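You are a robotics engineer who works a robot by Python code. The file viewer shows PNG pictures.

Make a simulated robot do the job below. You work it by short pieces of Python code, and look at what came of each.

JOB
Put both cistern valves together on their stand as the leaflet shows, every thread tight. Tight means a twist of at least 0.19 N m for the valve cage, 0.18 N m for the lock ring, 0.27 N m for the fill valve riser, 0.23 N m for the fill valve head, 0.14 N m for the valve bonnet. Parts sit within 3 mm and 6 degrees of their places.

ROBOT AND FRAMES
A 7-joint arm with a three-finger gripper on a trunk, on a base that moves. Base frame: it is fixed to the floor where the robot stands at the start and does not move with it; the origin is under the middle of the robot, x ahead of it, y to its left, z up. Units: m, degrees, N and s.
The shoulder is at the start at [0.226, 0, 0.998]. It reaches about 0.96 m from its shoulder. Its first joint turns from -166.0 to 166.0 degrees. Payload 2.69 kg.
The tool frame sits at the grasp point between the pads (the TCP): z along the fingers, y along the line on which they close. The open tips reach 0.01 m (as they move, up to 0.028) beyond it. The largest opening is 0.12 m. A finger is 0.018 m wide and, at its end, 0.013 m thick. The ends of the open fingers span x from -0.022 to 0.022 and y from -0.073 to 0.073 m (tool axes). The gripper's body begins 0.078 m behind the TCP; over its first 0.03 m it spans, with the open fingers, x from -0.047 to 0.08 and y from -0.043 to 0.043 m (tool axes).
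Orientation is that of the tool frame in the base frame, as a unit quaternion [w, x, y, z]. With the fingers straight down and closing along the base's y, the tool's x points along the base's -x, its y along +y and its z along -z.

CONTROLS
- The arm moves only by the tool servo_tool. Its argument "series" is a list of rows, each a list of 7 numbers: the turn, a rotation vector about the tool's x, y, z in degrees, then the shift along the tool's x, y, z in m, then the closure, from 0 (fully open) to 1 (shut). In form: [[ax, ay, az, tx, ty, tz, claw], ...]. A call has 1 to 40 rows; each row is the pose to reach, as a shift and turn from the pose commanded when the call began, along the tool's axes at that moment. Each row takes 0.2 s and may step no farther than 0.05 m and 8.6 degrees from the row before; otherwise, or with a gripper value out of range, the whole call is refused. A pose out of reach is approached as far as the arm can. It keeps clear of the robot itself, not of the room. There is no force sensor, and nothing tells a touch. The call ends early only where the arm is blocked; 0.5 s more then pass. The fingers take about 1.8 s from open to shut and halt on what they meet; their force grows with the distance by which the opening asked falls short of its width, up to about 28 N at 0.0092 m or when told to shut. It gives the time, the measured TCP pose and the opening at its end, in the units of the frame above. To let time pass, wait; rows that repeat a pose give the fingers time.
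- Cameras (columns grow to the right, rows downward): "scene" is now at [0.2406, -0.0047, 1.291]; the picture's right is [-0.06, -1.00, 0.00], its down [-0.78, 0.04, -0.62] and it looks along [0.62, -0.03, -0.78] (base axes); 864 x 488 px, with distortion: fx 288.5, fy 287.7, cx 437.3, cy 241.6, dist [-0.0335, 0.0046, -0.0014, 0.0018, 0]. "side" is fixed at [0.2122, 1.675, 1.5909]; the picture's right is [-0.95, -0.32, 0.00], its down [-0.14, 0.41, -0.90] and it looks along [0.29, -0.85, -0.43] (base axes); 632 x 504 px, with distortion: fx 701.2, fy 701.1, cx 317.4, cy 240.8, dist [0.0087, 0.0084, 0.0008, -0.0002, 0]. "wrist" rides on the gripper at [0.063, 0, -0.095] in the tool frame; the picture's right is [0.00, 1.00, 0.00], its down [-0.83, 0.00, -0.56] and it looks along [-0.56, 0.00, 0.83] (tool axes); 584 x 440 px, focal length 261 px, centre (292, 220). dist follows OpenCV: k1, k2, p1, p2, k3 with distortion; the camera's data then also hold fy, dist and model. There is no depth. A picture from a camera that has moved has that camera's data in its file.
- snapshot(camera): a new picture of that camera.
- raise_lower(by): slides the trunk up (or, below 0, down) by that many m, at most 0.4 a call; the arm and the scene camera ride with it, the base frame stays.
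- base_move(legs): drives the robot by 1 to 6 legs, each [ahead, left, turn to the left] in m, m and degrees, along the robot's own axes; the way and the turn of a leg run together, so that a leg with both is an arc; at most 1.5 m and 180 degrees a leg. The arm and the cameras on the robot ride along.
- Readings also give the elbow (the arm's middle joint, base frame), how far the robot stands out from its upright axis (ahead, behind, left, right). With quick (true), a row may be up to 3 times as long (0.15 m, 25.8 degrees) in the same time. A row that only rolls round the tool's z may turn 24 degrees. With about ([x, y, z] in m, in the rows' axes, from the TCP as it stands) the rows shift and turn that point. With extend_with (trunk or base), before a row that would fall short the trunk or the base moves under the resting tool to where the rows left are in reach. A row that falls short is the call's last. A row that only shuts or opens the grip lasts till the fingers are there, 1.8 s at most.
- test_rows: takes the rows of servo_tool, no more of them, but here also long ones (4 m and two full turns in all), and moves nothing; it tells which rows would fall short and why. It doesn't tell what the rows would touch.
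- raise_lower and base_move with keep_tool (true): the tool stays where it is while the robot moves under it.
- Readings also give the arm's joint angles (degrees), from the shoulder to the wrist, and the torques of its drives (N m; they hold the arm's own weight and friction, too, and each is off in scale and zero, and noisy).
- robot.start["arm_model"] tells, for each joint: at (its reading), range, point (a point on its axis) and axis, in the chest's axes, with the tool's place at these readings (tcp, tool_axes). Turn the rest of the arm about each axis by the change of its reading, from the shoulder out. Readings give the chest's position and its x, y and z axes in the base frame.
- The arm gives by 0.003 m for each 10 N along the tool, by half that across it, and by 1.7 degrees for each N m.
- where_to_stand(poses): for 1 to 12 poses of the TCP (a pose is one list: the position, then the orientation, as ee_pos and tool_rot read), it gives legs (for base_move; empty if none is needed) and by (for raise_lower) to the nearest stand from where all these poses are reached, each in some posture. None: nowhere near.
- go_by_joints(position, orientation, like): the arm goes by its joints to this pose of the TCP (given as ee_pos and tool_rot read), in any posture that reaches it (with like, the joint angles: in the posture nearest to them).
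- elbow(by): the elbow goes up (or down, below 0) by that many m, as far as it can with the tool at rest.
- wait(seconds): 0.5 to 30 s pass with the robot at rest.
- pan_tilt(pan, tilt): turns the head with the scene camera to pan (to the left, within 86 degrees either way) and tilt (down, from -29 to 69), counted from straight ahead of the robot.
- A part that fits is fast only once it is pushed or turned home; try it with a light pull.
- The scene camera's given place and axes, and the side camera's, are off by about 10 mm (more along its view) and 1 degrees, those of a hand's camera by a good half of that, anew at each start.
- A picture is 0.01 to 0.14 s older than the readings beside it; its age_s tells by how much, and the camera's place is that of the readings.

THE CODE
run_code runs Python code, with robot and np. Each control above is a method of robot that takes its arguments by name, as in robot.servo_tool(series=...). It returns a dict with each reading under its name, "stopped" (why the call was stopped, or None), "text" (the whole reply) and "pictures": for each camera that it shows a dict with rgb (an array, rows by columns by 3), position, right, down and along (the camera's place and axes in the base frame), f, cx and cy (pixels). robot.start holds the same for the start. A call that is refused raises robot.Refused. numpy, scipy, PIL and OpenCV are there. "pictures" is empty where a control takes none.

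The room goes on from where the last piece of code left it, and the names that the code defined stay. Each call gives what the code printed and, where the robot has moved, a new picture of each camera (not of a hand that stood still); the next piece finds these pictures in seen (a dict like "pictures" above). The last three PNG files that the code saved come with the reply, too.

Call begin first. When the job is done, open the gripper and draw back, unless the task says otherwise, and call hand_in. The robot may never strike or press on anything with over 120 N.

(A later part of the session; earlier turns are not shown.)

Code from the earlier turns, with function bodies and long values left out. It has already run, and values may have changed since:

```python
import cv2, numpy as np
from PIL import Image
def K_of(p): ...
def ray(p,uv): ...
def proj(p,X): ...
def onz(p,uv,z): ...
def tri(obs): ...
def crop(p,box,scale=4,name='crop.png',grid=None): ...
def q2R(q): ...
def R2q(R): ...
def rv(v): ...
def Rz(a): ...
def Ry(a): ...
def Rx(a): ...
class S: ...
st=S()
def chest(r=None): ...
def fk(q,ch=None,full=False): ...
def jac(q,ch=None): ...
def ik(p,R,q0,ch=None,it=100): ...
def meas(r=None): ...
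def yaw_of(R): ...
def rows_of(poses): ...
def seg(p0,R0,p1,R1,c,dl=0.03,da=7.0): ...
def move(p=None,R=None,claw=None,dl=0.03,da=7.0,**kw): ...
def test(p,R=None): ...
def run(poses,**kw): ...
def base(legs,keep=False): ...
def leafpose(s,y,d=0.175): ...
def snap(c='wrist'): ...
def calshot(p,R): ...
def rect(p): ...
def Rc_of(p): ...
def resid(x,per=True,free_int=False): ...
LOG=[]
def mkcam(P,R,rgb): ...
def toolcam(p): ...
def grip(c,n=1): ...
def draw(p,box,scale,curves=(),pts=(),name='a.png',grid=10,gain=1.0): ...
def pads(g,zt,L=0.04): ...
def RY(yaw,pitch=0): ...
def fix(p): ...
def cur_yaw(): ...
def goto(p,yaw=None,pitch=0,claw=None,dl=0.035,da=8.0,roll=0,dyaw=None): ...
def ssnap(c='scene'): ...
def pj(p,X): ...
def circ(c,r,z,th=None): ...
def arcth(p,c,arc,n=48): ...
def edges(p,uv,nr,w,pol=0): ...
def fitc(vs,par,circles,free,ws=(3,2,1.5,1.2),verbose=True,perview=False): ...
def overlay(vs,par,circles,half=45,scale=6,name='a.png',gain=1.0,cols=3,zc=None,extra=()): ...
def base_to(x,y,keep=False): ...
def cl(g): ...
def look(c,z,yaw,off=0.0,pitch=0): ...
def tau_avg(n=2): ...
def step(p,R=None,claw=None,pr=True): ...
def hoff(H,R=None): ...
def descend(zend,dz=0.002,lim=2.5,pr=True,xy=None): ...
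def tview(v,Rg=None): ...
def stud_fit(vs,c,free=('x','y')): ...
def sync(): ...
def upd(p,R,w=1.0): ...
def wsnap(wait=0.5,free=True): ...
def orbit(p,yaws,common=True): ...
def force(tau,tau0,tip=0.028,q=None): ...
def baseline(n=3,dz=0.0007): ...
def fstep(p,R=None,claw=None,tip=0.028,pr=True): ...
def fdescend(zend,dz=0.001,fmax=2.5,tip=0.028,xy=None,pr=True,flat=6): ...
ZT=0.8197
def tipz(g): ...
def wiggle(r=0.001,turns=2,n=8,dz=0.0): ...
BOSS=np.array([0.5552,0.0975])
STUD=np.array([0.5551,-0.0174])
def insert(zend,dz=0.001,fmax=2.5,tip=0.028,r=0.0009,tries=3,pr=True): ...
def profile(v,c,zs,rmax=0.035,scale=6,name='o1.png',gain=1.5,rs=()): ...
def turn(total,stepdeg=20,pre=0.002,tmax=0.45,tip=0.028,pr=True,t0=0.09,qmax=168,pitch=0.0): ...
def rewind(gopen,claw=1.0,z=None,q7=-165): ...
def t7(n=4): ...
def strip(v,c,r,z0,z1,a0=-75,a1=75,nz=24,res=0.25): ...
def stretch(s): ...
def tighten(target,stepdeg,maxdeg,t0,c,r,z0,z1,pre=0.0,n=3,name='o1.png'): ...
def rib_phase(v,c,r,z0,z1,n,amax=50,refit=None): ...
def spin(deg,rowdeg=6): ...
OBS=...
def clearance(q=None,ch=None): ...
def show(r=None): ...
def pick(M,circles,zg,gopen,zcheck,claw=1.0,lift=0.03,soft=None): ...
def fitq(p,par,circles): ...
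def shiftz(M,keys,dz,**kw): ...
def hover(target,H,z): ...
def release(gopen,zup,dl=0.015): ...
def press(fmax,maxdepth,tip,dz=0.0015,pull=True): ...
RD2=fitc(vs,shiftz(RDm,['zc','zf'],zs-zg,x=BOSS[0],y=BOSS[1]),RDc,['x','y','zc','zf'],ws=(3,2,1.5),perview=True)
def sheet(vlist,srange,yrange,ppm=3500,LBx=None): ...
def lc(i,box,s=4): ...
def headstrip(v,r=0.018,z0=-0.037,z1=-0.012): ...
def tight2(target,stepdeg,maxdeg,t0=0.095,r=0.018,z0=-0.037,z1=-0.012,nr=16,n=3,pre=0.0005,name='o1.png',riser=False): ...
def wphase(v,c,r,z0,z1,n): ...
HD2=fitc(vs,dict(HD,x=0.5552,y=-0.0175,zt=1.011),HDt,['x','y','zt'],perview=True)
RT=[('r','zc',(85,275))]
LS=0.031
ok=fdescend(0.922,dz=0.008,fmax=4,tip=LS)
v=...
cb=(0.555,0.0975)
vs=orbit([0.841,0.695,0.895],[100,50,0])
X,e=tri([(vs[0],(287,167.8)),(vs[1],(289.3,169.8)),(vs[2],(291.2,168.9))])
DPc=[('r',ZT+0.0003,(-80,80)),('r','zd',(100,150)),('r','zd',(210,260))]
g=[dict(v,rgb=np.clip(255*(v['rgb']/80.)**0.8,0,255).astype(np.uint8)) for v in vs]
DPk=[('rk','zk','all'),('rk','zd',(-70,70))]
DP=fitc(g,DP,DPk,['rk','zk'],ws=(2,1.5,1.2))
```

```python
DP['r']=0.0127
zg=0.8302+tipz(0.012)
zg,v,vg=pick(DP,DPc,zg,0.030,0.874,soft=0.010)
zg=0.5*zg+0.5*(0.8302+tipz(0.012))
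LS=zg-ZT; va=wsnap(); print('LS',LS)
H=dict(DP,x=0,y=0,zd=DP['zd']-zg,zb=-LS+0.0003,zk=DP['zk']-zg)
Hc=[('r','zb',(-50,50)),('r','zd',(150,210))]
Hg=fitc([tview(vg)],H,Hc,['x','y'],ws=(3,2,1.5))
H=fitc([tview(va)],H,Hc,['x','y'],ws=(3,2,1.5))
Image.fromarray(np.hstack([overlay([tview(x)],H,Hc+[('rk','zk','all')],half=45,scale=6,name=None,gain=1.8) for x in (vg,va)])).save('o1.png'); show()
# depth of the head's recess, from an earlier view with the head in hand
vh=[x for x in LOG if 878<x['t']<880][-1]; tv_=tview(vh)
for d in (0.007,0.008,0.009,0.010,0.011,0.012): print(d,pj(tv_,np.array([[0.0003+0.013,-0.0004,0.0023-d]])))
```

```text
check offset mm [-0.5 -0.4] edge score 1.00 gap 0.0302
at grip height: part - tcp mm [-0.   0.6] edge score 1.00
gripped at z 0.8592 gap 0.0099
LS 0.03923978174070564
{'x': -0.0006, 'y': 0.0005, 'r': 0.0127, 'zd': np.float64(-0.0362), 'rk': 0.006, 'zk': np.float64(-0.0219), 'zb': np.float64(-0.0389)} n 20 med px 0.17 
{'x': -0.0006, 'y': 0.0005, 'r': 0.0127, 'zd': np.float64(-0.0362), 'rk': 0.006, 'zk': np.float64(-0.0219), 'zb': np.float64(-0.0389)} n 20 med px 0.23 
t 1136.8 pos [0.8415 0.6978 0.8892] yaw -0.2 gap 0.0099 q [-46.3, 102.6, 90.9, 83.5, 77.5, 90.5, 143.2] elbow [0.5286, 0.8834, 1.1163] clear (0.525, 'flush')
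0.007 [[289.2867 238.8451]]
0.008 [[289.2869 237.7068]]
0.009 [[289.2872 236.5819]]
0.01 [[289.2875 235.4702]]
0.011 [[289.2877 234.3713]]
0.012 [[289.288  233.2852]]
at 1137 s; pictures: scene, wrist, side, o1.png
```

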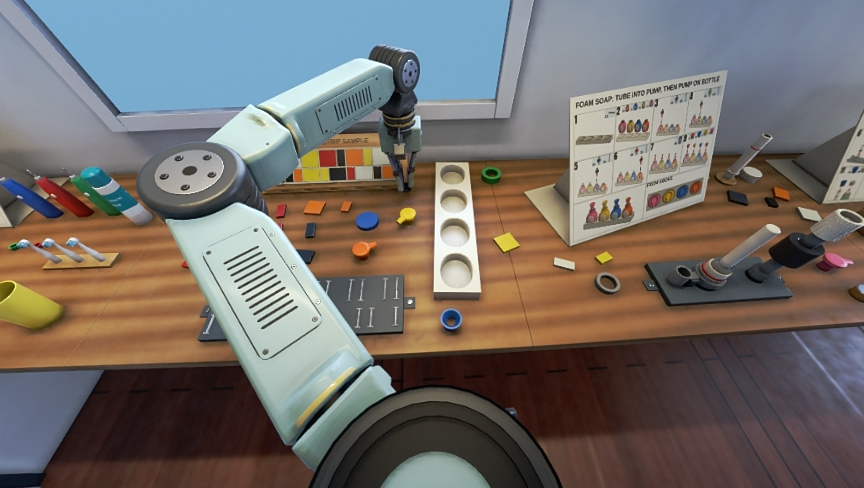

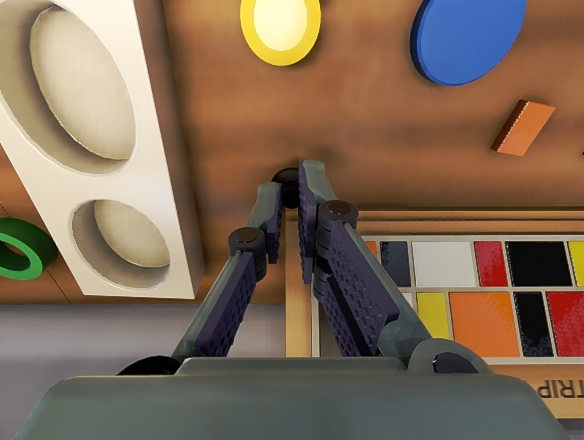

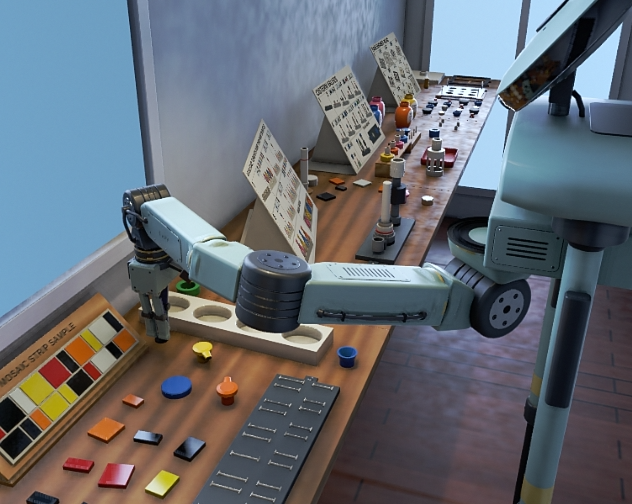

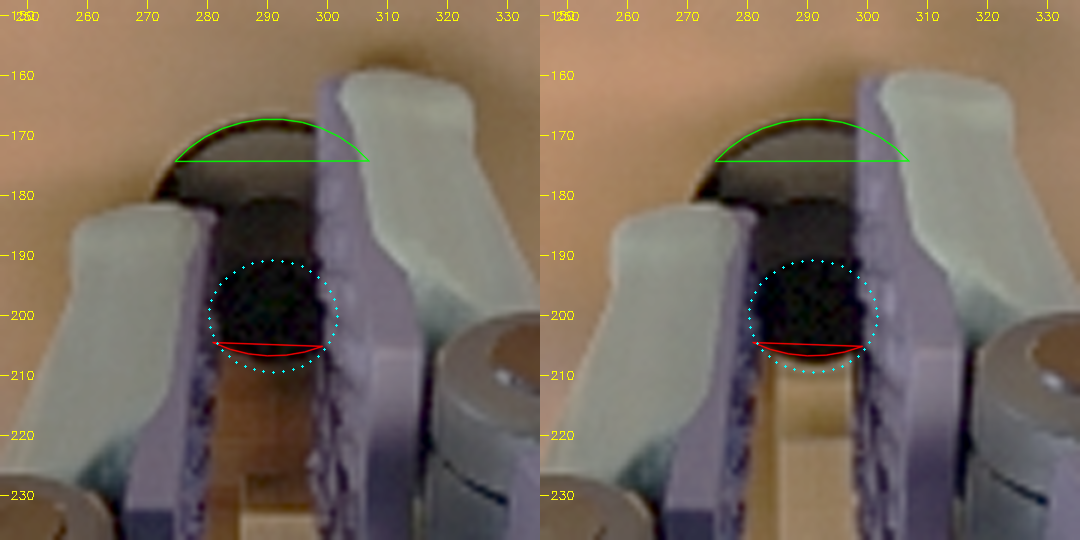

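```python
goto([0.82,0.70,1.0],0); goto([0.555,0.75,1.095],0); show()
base_to(0.02,-0.2); show()
HDa=[('ro','zt',(95,265)),('ri','zt',(-70,70))]
v1=look(STUD,1.078,0,off=0.04); show()
A1=fitc([v1],dict(HD2,zt=1.011),HDa,['x','y'])
v2=look(STUD,1.068,60,off=0.036); show()
A2=fitc([v2],A1,HDa,['x','y'])
Image.fromarray(np.hstack([overlay([v1],A1,HDa,half=50,scale=6,name=None),overlay([v2],A2,HDa,half=50,scale=6,name=None)])).save('o1.png')
```

```text
t 1140.2 pos [0.555  0.7504 1.0925] yaw -0.1 gap 0.0099 q [-86.8, 112.1, 51.2, 119.7, 49.7, 108.6, 132.8] elbow [0.307, 0.9779, 1.1913] clear (0.524, 'flush')
base [0.0196, -0.1977, 0.2] None
t 1147.0 pos [ 0.5339 -0.1043  1.0921] yaw -0.3 gap 0.0099 q [-86.8, 112.1, 51.2, 119.7, 49.7, 108.6, 132.8] elbow [0.2884, 0.1225, 1.194] clear (0.202, 'fill')
t 1149.0 pos [ 0.5976 -0.0182  1.0781] yaw 0.2 gap 0.0099 q [-86.4, 110.6, 61.1, 107.1, 60.1, 109.2, 148.7] elbow [0.2961, 0.1271, 1.1768] clear (0.196, 'fill')
{'x': 0.5543, 'y': -0.0185, 'ro': 0.0178, 'ri': 0.0138, 'zt': 1.011, 'rb': 0.0178} n 39 med px 0.44 
t 1151.5 pos [0.5723 0.015  1.0676] yaw 59.8 gap 0.0099 q [-93.9, 111.4, 62.3, 109.2, 59.4, 106.7, 95.1] elbow [0.2543, 0.1294, 1.1825] clear (0.209, 'fill')
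{'x': 0.5549, 'y': -0.0176, 'ro': 0.0178, 'ri': 0.0138, 'zt': 1.011, 'rb': 0.0178} n 42 med px 0.29
at 1151 s; pictures: scene, wrist, side, o1.png
```

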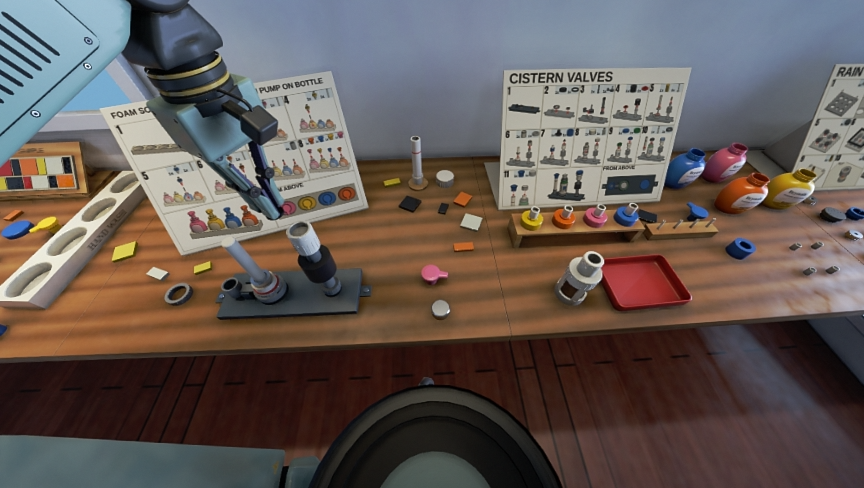

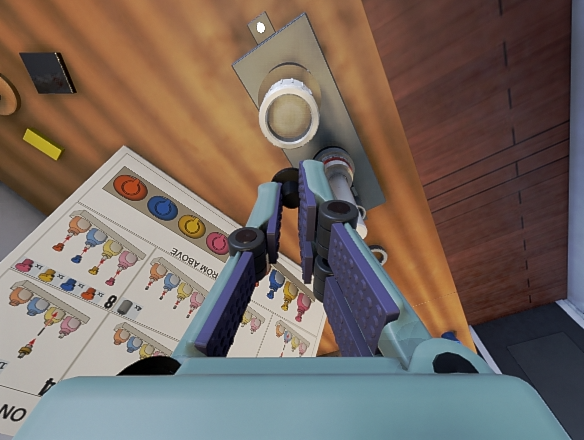

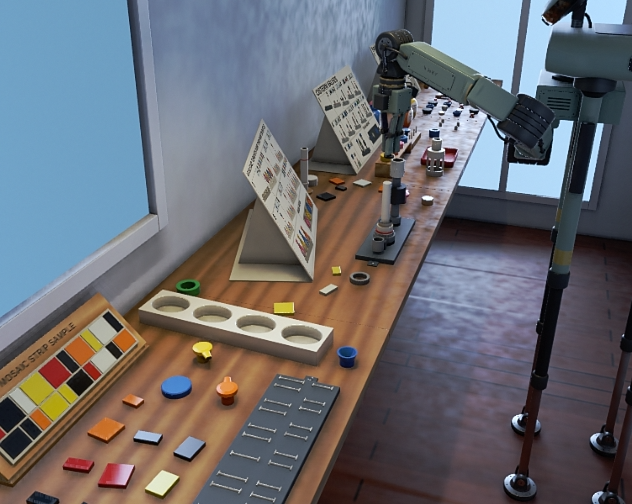

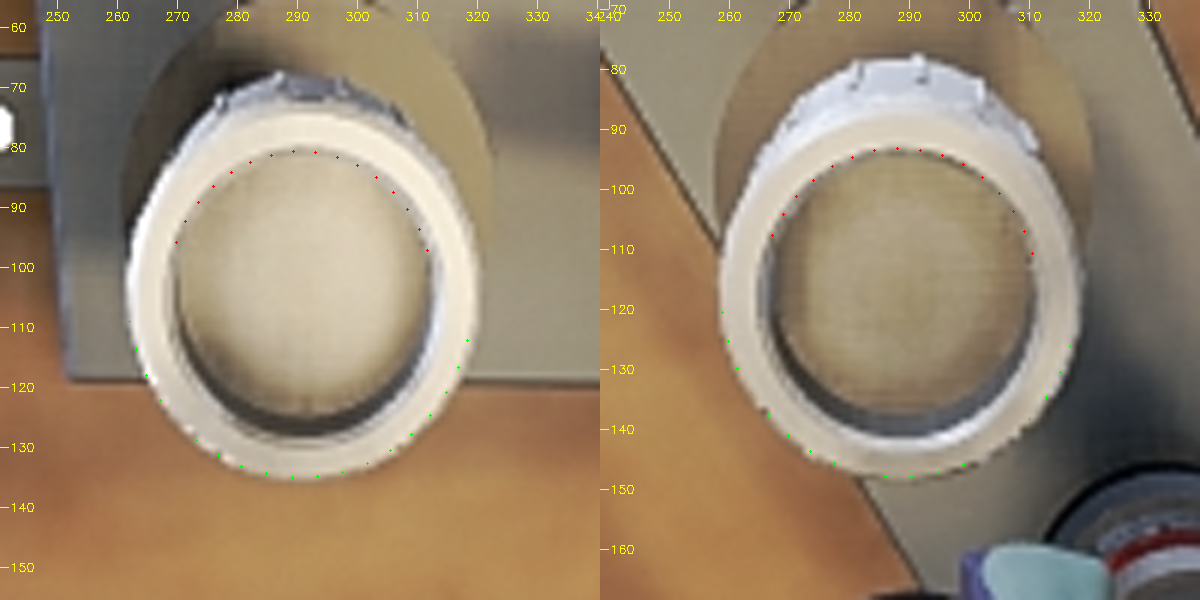

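```python
c=np.array([0.5548,-0.0179])
v3=hover(c,H,1.011+LS+0.003)
draw(v3,(240,130,340,230),6,[circ(c,0.0178,1.011),circ(c,0.0138,1.011)],name='o1.png',gain=1.3)
baseline()
ok=insert(1.011+LS-0.006,dz=0.001,fmax=2.2,tip=LS,tries=2); print(ok)
if ok: ok=fdescend(1.011+LS-0.0125,dz=0.001,fmax=4,tip=LS)
v=wsnap(0,False); overlay([tview(v)],H,Hc,half=60,scale=5,name='o2.png',gain=1.3); None
```

```text
hover: held at [ 0.5549 -0.0182] target [ 0.5548 -0.0179]
cmd [ 0.5556 -0.0178  1.0522] z 1.0527 d [-0.2 -0.4  0.5] F [-0.3 -0.1  0.6] rot [-0.1  0.1 -0.1] gap 0.0099 t7 0.09
cmd [ 0.5556 -0.0178  1.0512] z 1.0519 d [-0.1  1.8  0.7] F [ 0.9 -0.4  0.2] rot [ 0.  -0.1 -0.1] gap 0.0099 t7 0.08
cmd [ 0.5556 -0.0178  1.0502] z 1.0519 d [-0.1  1.8  1.7] F [ 0.3 -0.1  2.8] rot [ 0.  -0.1 -0.1] gap 0.0099 t7 0.07
force stop at z 1.0519 [ 0.3 -0.1  2.8]
after wiggle: z 1.0497 d [-1.8  0.5 -0.5] F [ 1.   0.3 -0.3]
cmd [ 0.5556 -0.0178  1.0492] z 1.0476 d [-0.1  0.8 -1.6] F [0.  0.1 1.4] rot [-0.1  0.1 -0.1] gap 0.0099 t7 0.06
cmd [ 0.5556 -0.0178  1.0482] z 1.0478 d [ 0.8 -0.2 -0.4] F [-0.1 -0.1  0.5] rot [-0.1  0.1 -0.1] gap 0.0099 t7 0.06
cmd [ 0.5556 -0.0178  1.0472] z 1.0468 d [-0.4  1.4 -0.4] F [ 0.6 -1.6  0.8] rot [-0.1 -0.1 -0.1] gap 0.0099 t7 0.12
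cmd [ 0.5556 -0.0178  1.0462] z 1.0472 d [-0.   0.6  1. ] F [ 0.4 -1.1  1. ] rot [-0.1  0.1 -0. ] gap 0.0099 t7 0.09
cmd [ 0.5556 -0.0178  1.0452] z 1.0457 d [0.2 0.6 0.5] F [ 0.3 -0.3  0.8] rot [-0.   0.1 -0. ] gap 0.0099 t7 0.12
cmd [ 0.5556 -0.0178  1.0442] z 1.0447 d [-0.4  2.   0.5] F [-0.1  0.   0.5] rot [-0.1  0.1 -0. ] gap 0.0099 t7 0.07
True
cmd [ 0.5556 -0.0178  1.0432] z 1.0431 d [-0.3  0.8 -0.1] F [-0.1 -0.   0.9] rot [-0.1  0.2 -0. ] gap 0.0099 t7 0.1
cmd [ 0.5556 -0.0178  1.0422] z 1.0429 d [-0.5  0.7  0.7] F [ 2.7 -0.2  2.4] rot [ 0.1  0.  -0. ] gap 0.0099 t7 0.04
cmd [ 0.5556 -0.0178  1.0412] z 1.0429 d [-0.6  0.7  1.7] F [ 1.4 -0.3  4.1] rot [ 0.1 -0.2 -0. ] gap 0.0099 t7 0.05
force stop at z 1.0429 [ 1.4 -0.3  4.1]
at 1166 s; pictures: scene, wrist, side, o1.png, o2.png
```

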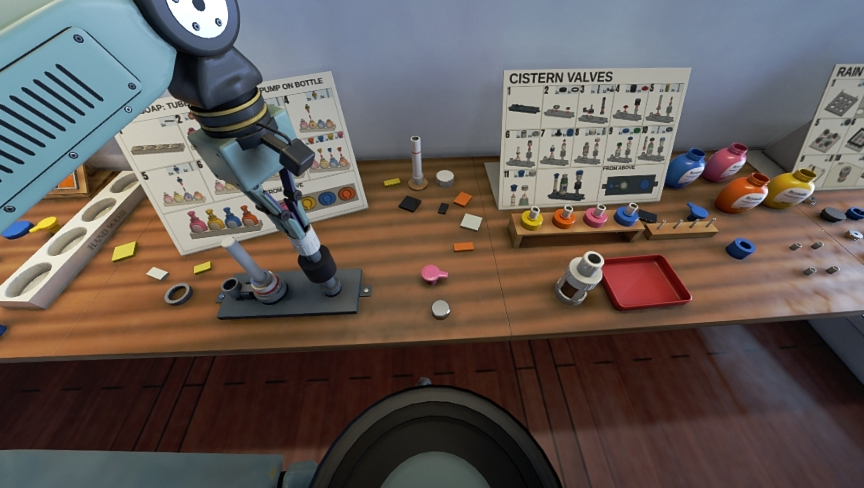

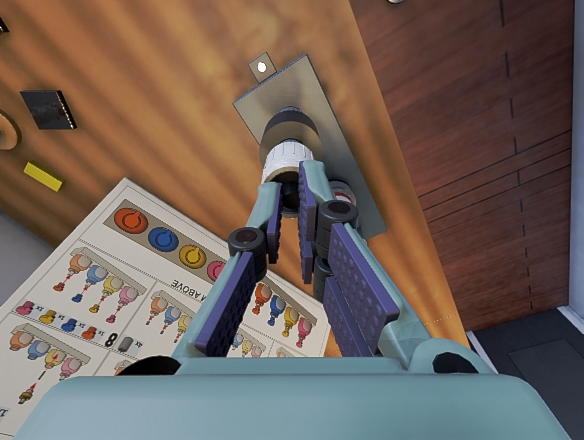

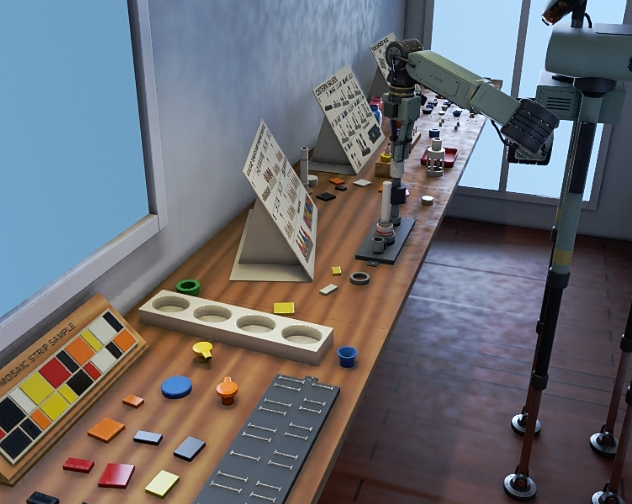

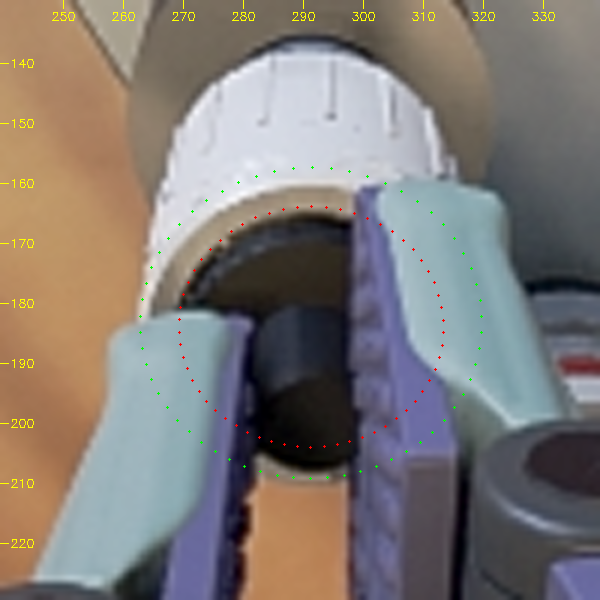

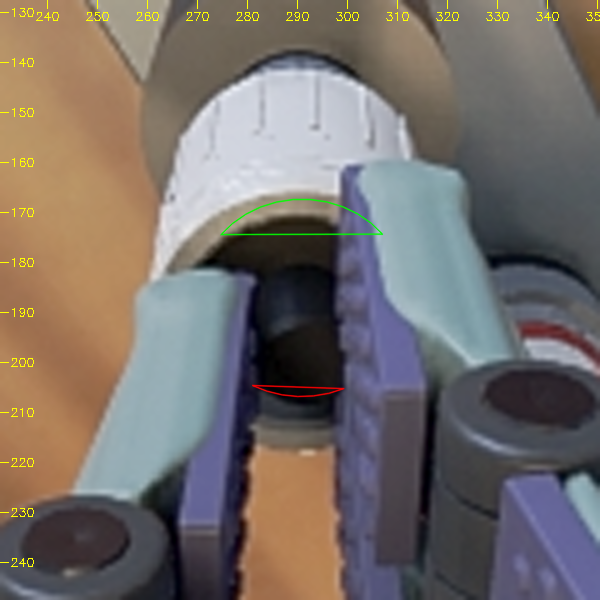

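```python
zs=press(11,0.008,LS)
release(0.03,1.08)
vs=orbit([0.5551,-0.0177,1.075],[60,0,120][:1]+[0]); 
g=[dict(v,rgb=np.clip(255*(v['rgb']/200.)**0.6,0,255).astype(np.uint8)) for v in vs]
A3=fitc(vs,A2,HDa,['x','y','zt'],perview=True)
overlay(g,A3,HDa+[(0.0058,lambda P:P['zt']+0.008,'all')],half=45,scale=6,name='o1.png'); OBS['fill']=(STUD,0.03,1.021)
```

```text
cmd [ 0.5556 -0.0178  1.0397] z 1.0428 d [-0.6  0.6  3.1] F [0.5 0.2 6.6] rot [ 0.1 -0.1 -0. ] gap 0.0099 t7 0.05
cmd [ 0.5556 -0.0178  1.0382] z 1.0426 d [-0.5  0.5  4.4] F [0.7 0.2 8.3] rot [ 0.1 -0.1 -0. ] gap 0.0099 t7 0.05
cmd [ 0.5556 -0.0178  1.0367] z 1.0420 d [-0.5  0.9  5.3] F [ 0.6  0.7 11.8] rot [ 0.2 -0.2  0. ] gap 0.0099 t7 0.05
force stop at z 1.0420 [ 0.6  0.7 11.8]
moved 0.9 mm; part bottom z 1.0028
cmd [ 0.5556 -0.0178  1.0435] z 1.0442 d [0.1 1.1 0.7] F [ 0.5 -0.1 -0.7] rot [-0.2  0.  -0.1] gap 0.0099 t7 0.14
cmd [ 0.5556 -0.0178  1.045 ] z 1.0439 d [ 0.5  0.  -1.1] F [ 0.6 -0.   0. ] rot [-0.2  0.  -0.1] gap 0.0099 t7 0.11
cmd [ 0.5556 -0.0178  1.041 ] z 1.0435 d [-1.3  0.8  2.5] F [-0.   0.   3.5] rot [-0.  -0.  -0.1] gap 0.0099 t7 0.09
cmd [ 0.5556 -0.0178  1.042 ] z 1.0436 d [-1.2  1.1  1.6] F [ 0.9 -2.2 -1.7] rot [-0.2  0.  -0.1] gap 0.0099 t7 0.14
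{'x': 0.5557, 'y': -0.0182, 'ro': 0.0178, 'ri': 0.0138, 'zt': 1.0118, 'rb': 0.0178} n 90 med px 0.16 [[-0.1, 0.2, 0.0], [0.1, -0.2, -0.0]]
at 1175 s; pictures: scene, wrist, side, o1.png
```

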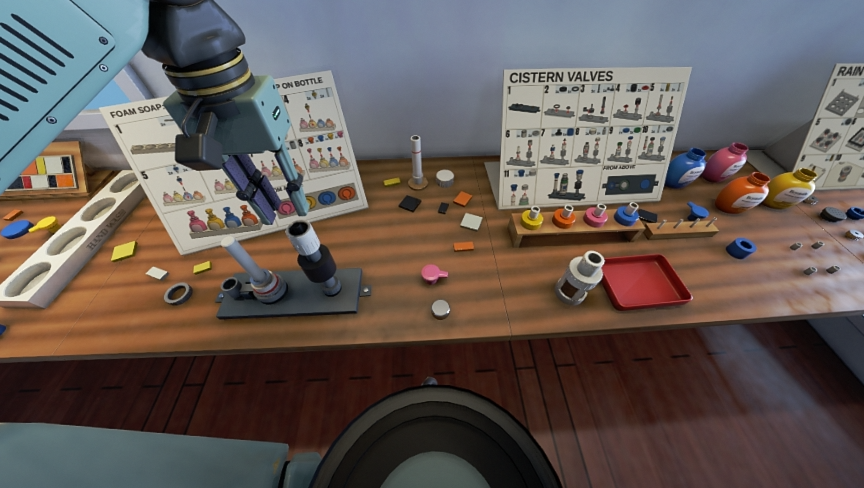

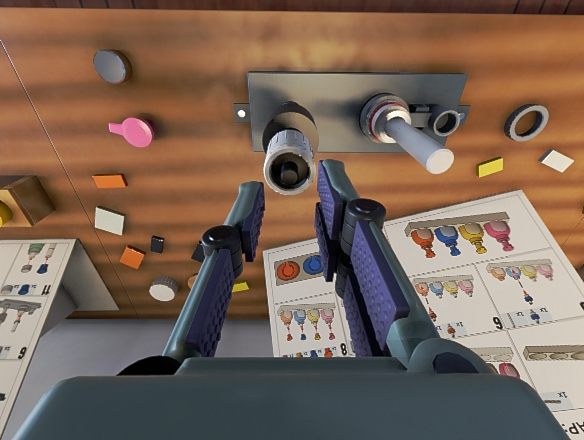

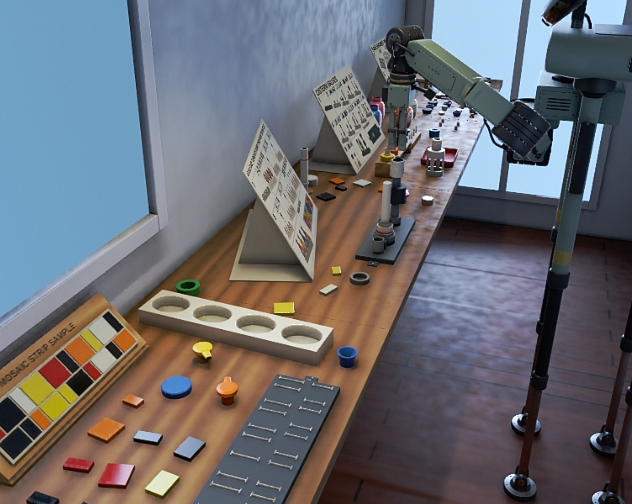

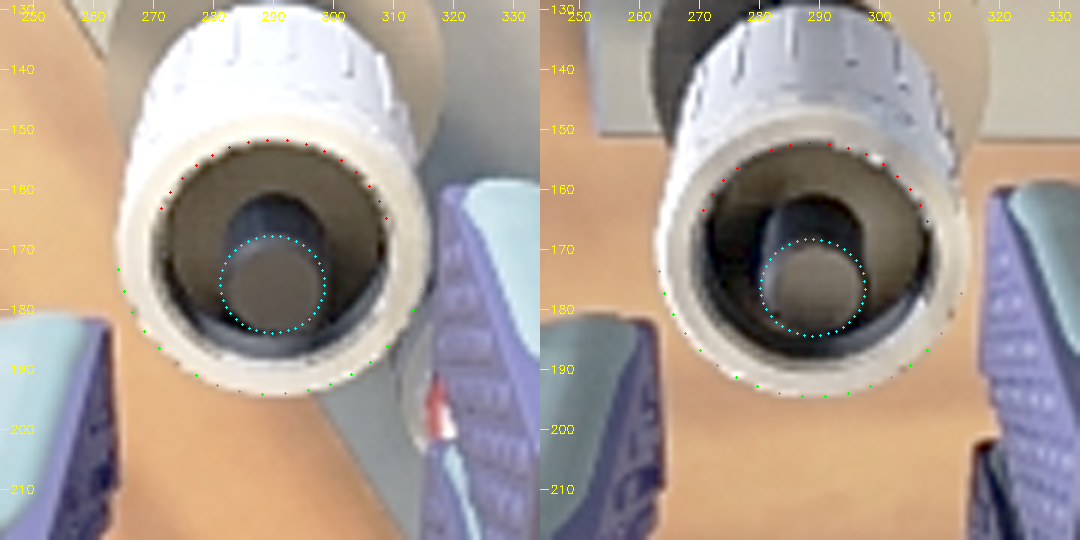

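```python
goto([0.555,-0.12,1.095],0,claw=cl(0.066))
base_to(0.0,-0.93); show()
goto([0.607,-0.895,1.03],0); v=wsnap(); Image.fromarray(v['rgb']).save('o2.png')
goto([0.607,-0.895,0.96],0)
vs=orbit([0.607,-0.895,0.92],[0,60,110]); show()
Image.fromarray(np.hstack([crop(v,(235,110,345,220),4,None,10) for v in vs])).save('o1.png')
```

```text
base [-0.0032, -0.9429, 0.3] None
t 1182.3 pos [ 0.5361 -0.8565  1.0929] yaw 0.3 gap 0.0658 q [-82.6, 113.4, 53.4, 117.4, 50.6, 107.6, 130.9] elbow [0.2902, -0.6206, 1.1991] clear (0.283, 'cage')
t 1191.3 pos [ 0.6055 -0.8946  0.9206] yaw 110.0 gap 0.0658 q [-70.9, 107.2, 79.5, 123.7, 69.8, 89.2, 16.1] elbow [0.3693, -0.6252, 1.1513] clear (0.207, 'cage')
at 1191 s; pictures: scene, wrist, side, o2.png, o1.png
```

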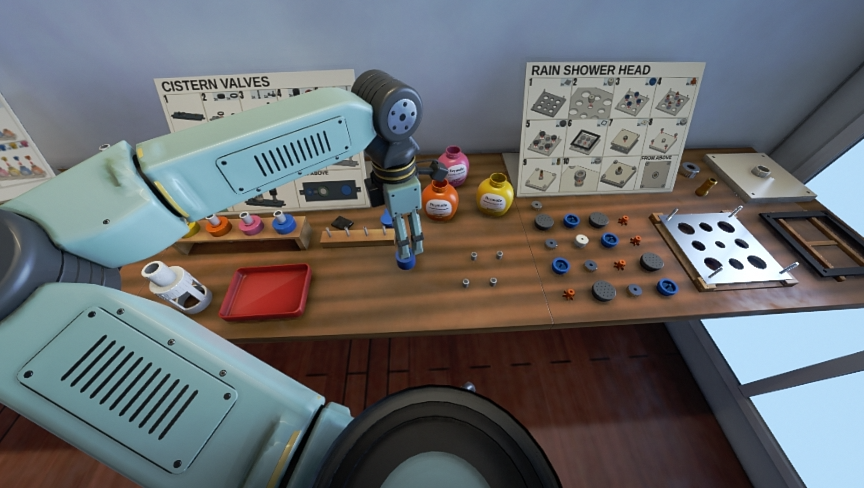

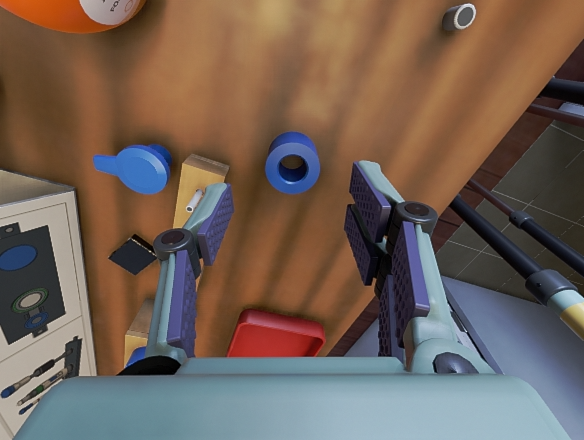

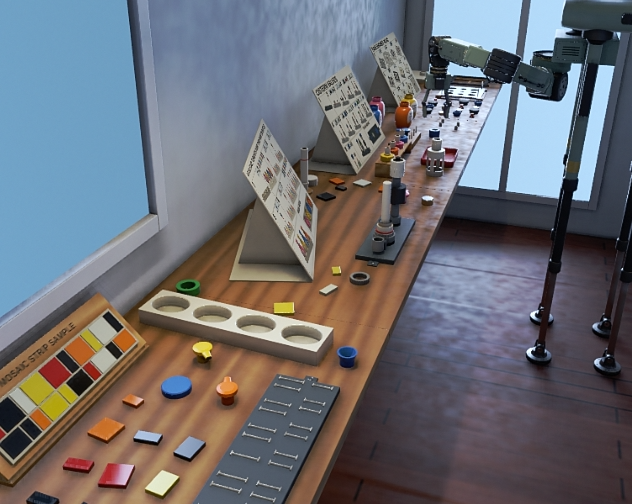

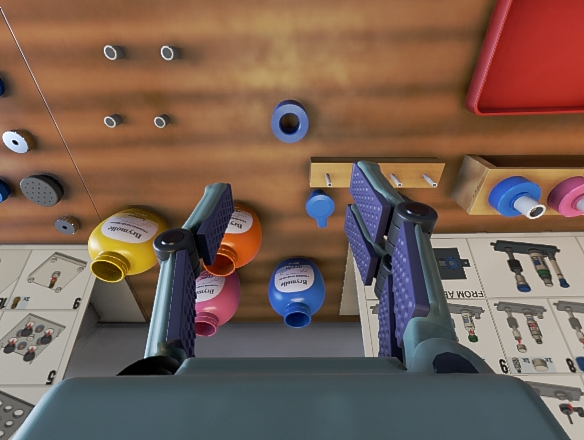

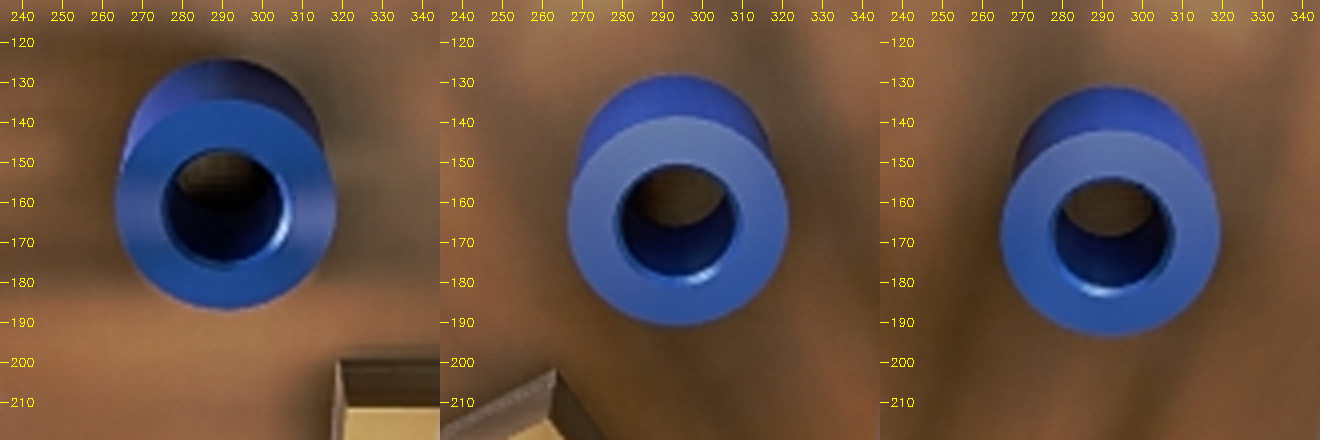

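```python
X,e=tri([(vs[0],(290.8,160.5)),(vs[1],(294,164.7)),(vs[2],(292,167.7))]);print(X,e)
BF=dict(x=X[0],y=X[1],ro=0.0195,ri=0.0115,zt=X[2]+0.002)
BFc=[('ro','zt','all'),('ri','zt',(-70,70)),('ro',ZT,(-60,60))]
BF=fitc(vs,BF,BFc,['x','y','ro','ri','zt'],ws=(2,1.5,1.2),perview=True)
overlay(vs,BF,BFc,half=45,scale=5,name='o2.png')
goto([BF['x'],BF['y'],0.92],0)
zg=ZT+0.003+tipz(0.039); zc0=zg
zg,v,vg=pick(BF,BFc,zg,0.056,0.89,soft=0.037)
zg=(zg+zc0)/2; LS=zg-ZT; va=wsnap(); print('LS',LS)
Hc=[('ro','zt',(-65,65)),('ro','zt',(140,220)),('ri','zt',(-70,70)),('ro','zb',(-50,50))]
H=dict(BF,x=0,y=0,zt=BF['zt']-zg,zb=-LS)
Hg=fitc([tview(vg)],H,Hc,['x','y'],ws=(3,2,1.5))
H=fitc([tview(va)],H,Hc,['x','y'],ws=(3,2,1.5))
Image.fromarray(np.hstack([overlay([tview(x)],H,Hc,half=60,scale=5,name=None) for x in (vg,va)])).save('o1.png'); show()
```

```text
[ 0.6032 -0.8933  0.8444] [array([0.8, 0.7]), array([-0.1, -0.3]), array([ 0.7, -0.3])]
{'x': 0.6034, 'y': -0.8929, 'ro': 0.0202, 'ri': 0.0116, 'zt': 0.847} n 227 med px 0.10 [[0.0, -0.6, -0.1], [-0.0, 0.1, 0.0], [-0.0, 0.1, 0.2]]
check offset mm [ 0.  -0.6] edge score 0.99 gap 0.0559
at grip height: part - tcp mm [ 0.3 -0. ] edge score 0.98
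gripped at z 0.8519 gap 0.0392
LS 0.032198693946458135
{'x': 0.0003, 'y': 0.0001, 'ro': 0.0202, 'ri': 0.0116, 'zt': np.float64(-0.0049), 'zb': np.float64(-0.0322)} n 62 med px 0.25 
{'x': 0.0003, 'y': -0.0, 'ro': 0.0202, 'ri': 0.0116, 'zt': np.float64(-0.0049), 'zb': np.float64(-0.0322)} n 61 med px 0.47 
t 1202.0 pos [ 0.6029 -0.893   0.8822] yaw 0.0 gap 0.0392 q [-69.8, 94.9, 78.9, 126.2, 79.5, 95.9, 122.9] elbow [0.3774, -0.6104, 1.0735] clear (0.142, 'cage')
at 1202 s; pictures: scene, wrist, side, o2.png, o1.png
```

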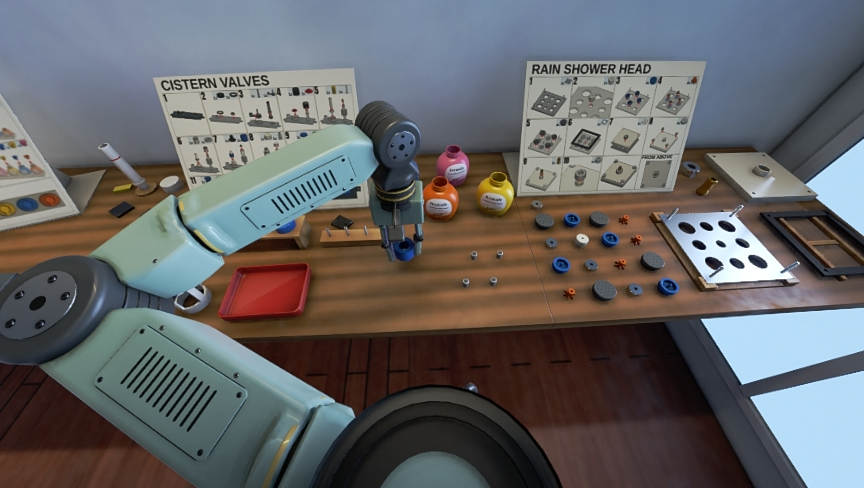

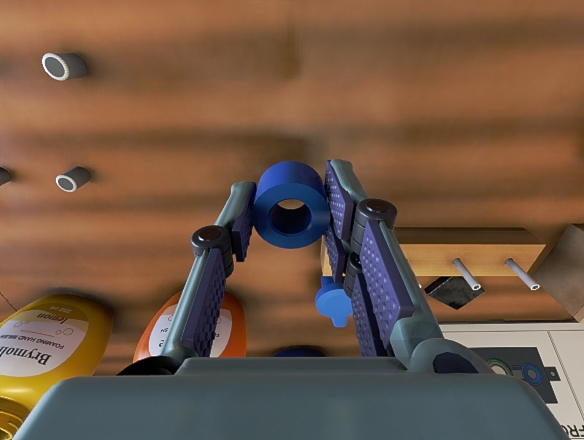

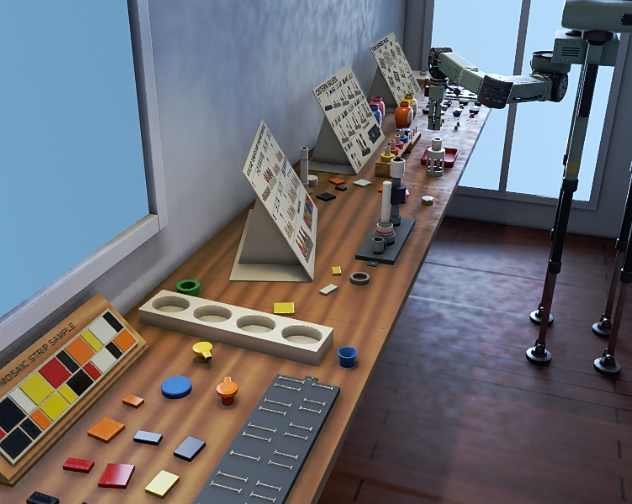

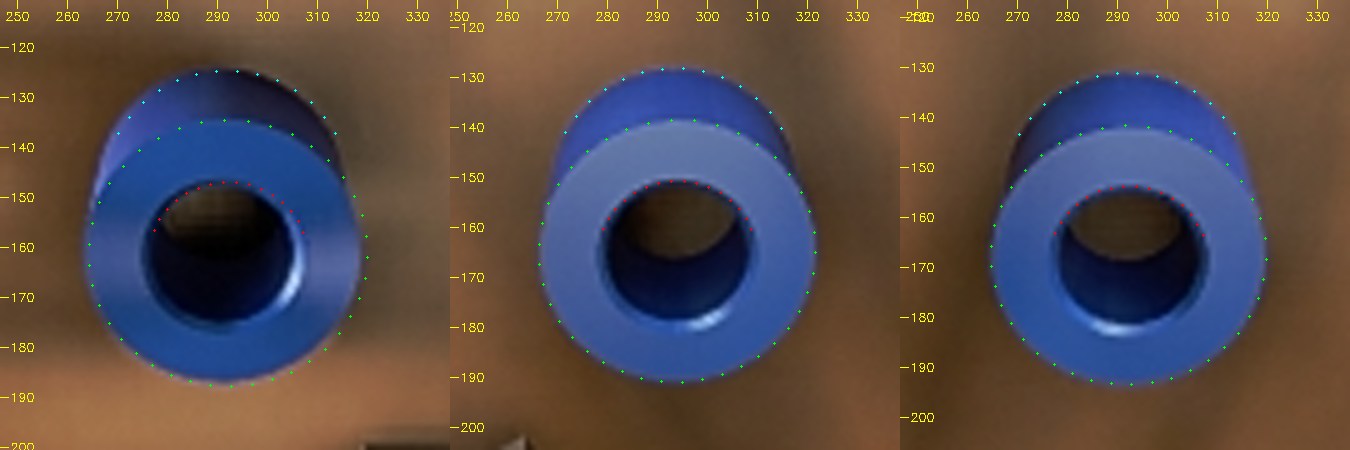

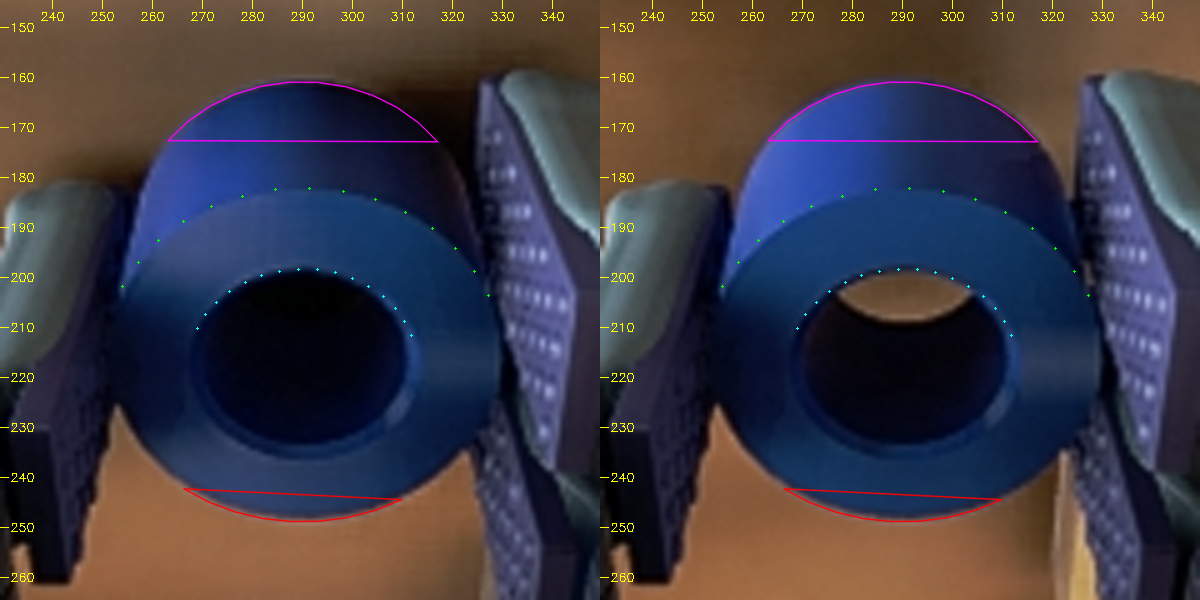

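```python
goto([0.59,-0.89,1.0],0); goto([0.54,-0.85,1.095],0); show()
base_to(0.02,-0.06); show()
RDw=[('r','zc',(85,275)),('rf','zf',(-100,100))]
v1=look(BOSS,1.07,0,off=0.045); show()
B1=fitc([v1],dict(RD2,x=BOSS[0],y=BOSS[1]),RT,['x','y'])
v2=look(BOSS,1.055,30,off=0.04); show()
B2=fitc([v2],B1,RT,['x','y'])
Image.fromarray(np.hstack([overlay([v1],B1,RDw,half=45,scale=6,name=None),overlay([v2],B2,RDw,half=45,scale=6,name=None)])).save('o1.png')
```

```text
t 1204.6 pos [ 0.538  -0.8522  1.0954] yaw 0.1 gap 0.0392 q [-79.6, 109.8, 52.2, 116.8, 52.8, 111.4, 129.1] elbow [0.3097, -0.6153, 1.1792] clear (0.257, 'cage')
base [0.0176, -0.0702, 0.7] None
t 1211.5 pos [0.5571 0.02   1.0952] yaw 0.5 gap 0.0392 q [-79.6, 109.8, 52.2, 116.8, 52.8, 111.3, 129.1] elbow [0.3294, 0.2541, 1.1833] clear (0.191, 'flush')
t 1213.8 pos [0.5985 0.0979 1.07  ] yaw 0.0 gap 0.0392 q [-84.4, 109.9, 61.5, 109.4, 60.5, 108.1, 146.0] elbow [0.302, 0.2611, 1.1749] clear (0.199, 'fill')
{'x': 0.5549, 'y': 0.0972, 'r': 0.0101, 'zc': 0.9903, 'rf': 0.0202, 'zf': 0.8777} n 26 med px 0.06 
t 1215.5 pos [0.5899 0.1184 1.057 ] yaw 29.9 gap 0.0392 q [-89.5, 112.3, 64.6, 110.6, 59.4, 103.9, 120.9] elbow [0.2734, 0.2583, 1.1904] clear (0.206, 'fill')
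{'x': 0.5531, 'y': 0.0963, 'r': 0.0101, 'zc': 0.9903, 'rf': 0.0202, 'zf': 0.8777} n 23 med px 0.16
at 1215 s; pictures: scene, wrist, side, o1.png
```

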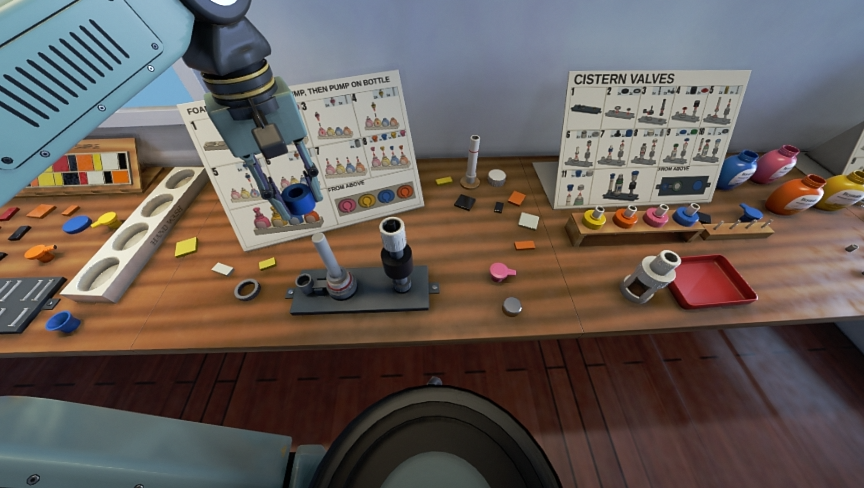

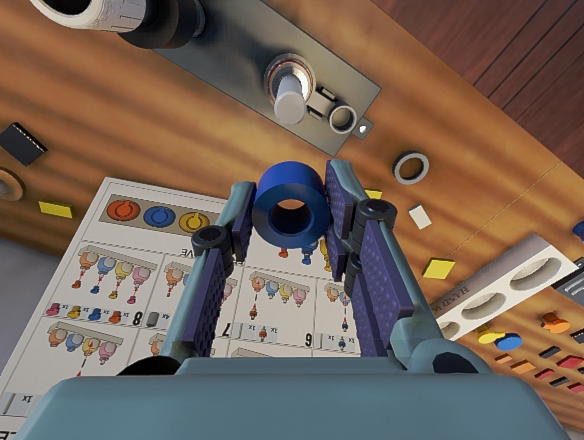

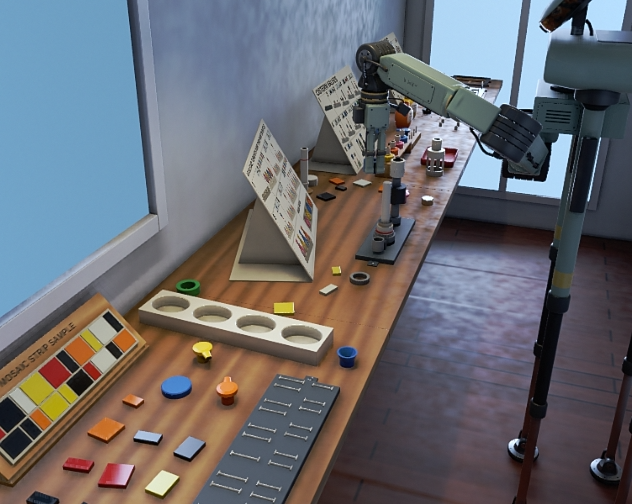

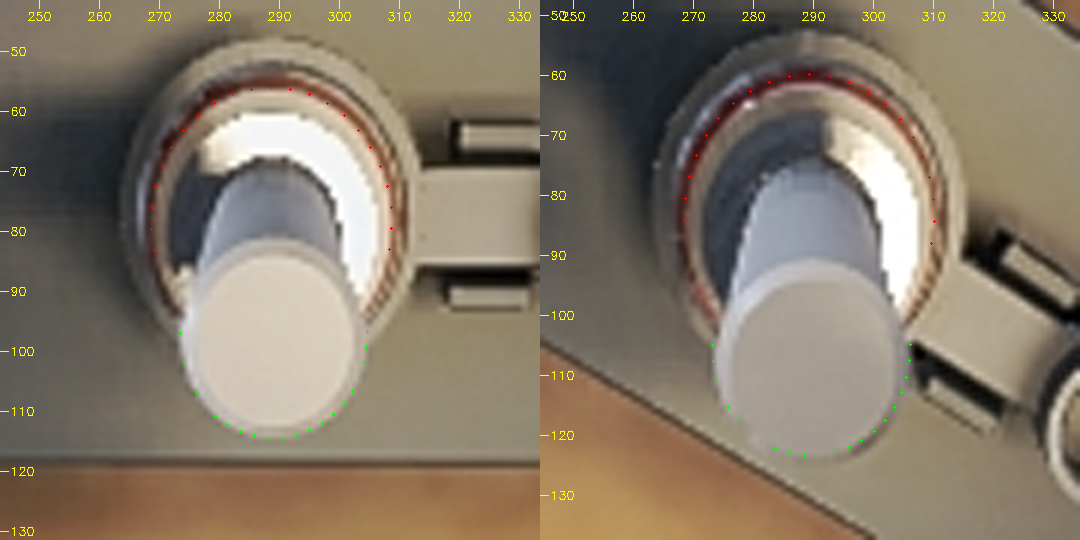

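```python
c=np.array([0.5547,0.0971])
goto(st.p,0)
v3=hover(c,H,0.9915+LS+0.004)
draw(v3,(240,120,340,240),5,[circ(c,0.0101,0.9903),circ(c,0.0101,0.96)],name='o1.png')
baseline()
ok=insert(0.9915+LS-0.012,dz=0.0015,fmax=2.2,tip=LS,tries=2); print(ok)
if ok: ok=fdescend(0.925,dz=0.008,fmax=4,tip=LS); print(ok); show()
```

```text
hover: held at [0.5539 0.0966] target [0.5547 0.0971]
cmd [0.5541 0.0969 1.0264] z 1.0270 d [-0.4 -0.6  0.6] F [-0.3  0.   0.8] rot [ 0.  -0.1  0. ] gap 0.0392 t7 0.09
cmd [0.5541 0.0969 1.0249] z 1.0258 d [-0.2 -0.1  0.9] F [-0.2  0.  -0.4] rot [ 0.  -0.1  0. ] gap 0.0392 t7 0.07
cmd [0.5541 0.0969 1.0234] z 1.0229 d [ 0.   0.  -0.5] F [-0.2  0.1 -0.2] rot [0.  0.1 0. ] gap 0.0392 t7 0.09
cmd [0.5541 0.0969 1.0219] z 1.0227 d [0.  0.2 0.8] F [-0.4  0.   0.1] rot [ 0.  -0.1  0. ] gap 0.0392 t7 0.05
cmd [0.5541 0.0969 1.0204] z 1.0210 d [ 0.2 -1.   0.6] F [-0.   0.1 -0.4] rot [ 0.  -0.1  0. ] gap 0.0392 t7 0.09
cmd [0.5541 0.0969 1.0189] z 1.0197 d [0.2 0.5 0.8] F [-0.1  0.1 -0.6] rot [0.  0.1 0. ] gap 0.0392 t7 0.09
cmd [0.5541 0.0969 1.0174] z 1.0174 d [-0.1  0.5  0. ] F [-0.3  0.3  0.4] rot [ 0.  -0.1  0. ] gap 0.0392 t7 0.08
cmd [0.5541 0.0969 1.0159] z 1.0152 d [ 0.7  0.  -0.7] F [-0.4  0.1  0.4] rot [ 0.  -0.1  0. ] gap 0.0392 t7 0.08
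cmd [0.5541 0.0969 1.0144] z 1.0153 d [-0.3  1.7  0.9] F [-0.1  0.2 -0. ] rot [ 0.  -0.1  0. ] gap 0.0392 t7 0.11
cmd [0.5541 0.0969 1.0129] z 1.0134 d [ 0.2 -1.   0.5] F [-0.2  0.4 -1. ] rot [0.  0.1 0. ] gap 0.0392 t7 0.13
cmd [0.5541 0.0969 1.0117] z 1.0114 d [ 0.  -2.  -0.3] F [-0.4  0.2  0.1] rot [ 0.  -0.1  0. ] gap 0.0392 t7 0.07
True
cmd [0.5541 0.0969 1.0037] z 1.0050 d [0.8 0.2 1.3] F [-0.2  0.  -0.3] rot [0.  0.1 0. ] gap 0.0392 t7 0.1
cmd [0.5541 0.0969 0.9957] z 0.9970 d [0.1 1.  1.3] F [-0.2  0.1 -0.6] rot [-0.1 -0.1  0. ] gap 0.0392 t7 0.06
cmd [0.5541 0.0969 0.9877] z 0.9885 d [0.8 0.7 0.8] F [-0.1  0.3 -0.9] rot [0.  0.1 0. ] gap 0.0392 t7 0.07
cmd [0.5541 0.0969 0.9797] z 0.9806 d [-0.4 -2.2  0.9] F [-0.1  0.3 -0.5] rot [ 0.  -0.1  0. ] gap 0.0392 t7 0.1
cmd [0.5541 0.0969 0.9717] z 0.9726 d [ 1.2 -0.3  0.9] F [-0.3  0.2  0.2] rot [ 0.  -0.1  0. ] gap 0.0392 t7 0.04
cmd [0.5541 0.0969 0.9637] z 0.9637 d [ 1.6 -1.1  0. ] F [-0.2  0.2 -0.6] rot [ 0.  -0.1  0. ] gap 0.0392 t7 0.09
cmd [0.5541 0.0969 0.9557] z 0.9549 d [ 0.1  0.3 -0.8] F [-0.3  0.2 -0.8] rot [0.  0.1 0. ] gap 0.0392 t7 0.1
cmd [0.5541 0.0969 0.9477] z 0.9482 d [ 0.8 -0.2  0.5] F [-0.4  0.7 -0.2] rot [ 0.  -0.1  0. ] gap 0.0392 t7 0.08
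cmd [0.5541 0.0969 0.9397] z 0.9390 d [ 0.6 -1.5 -0.7] F [ 0.5  2.2 -1.4] rot [0.1 0.1 0. ] gap 0.0392 t7 0.13
cmd [0.5541 0.0969 0.9317] z 0.9327 d [ 0.5 -0.1  1. ] F [-0.1  0.8 -0.9] rot [ 0.  -0.1  0. ] gap 0.0392 t7 0.11
cmd [0.5541 0.0969 0.925 ] z 0.9257 d [ 0.4 -1.7  0.7] F [ 0.1  0.3 -1.5] rot [0.  0.1 0. ] gap 0.0392 t7 0.09
True
t 1236.0 pos [0.5545 0.0952 0.9257] yaw 0.1 gap 0.0392 q [-93.7, 100.2, 73.6, 129.2, 71.6, 95.9, 142.6] elbow [0.2509, 0.2869, 1.1119] clear (0.108, 'flush')
at 1236 s; pictures: scene, wrist, side, o1.png
```

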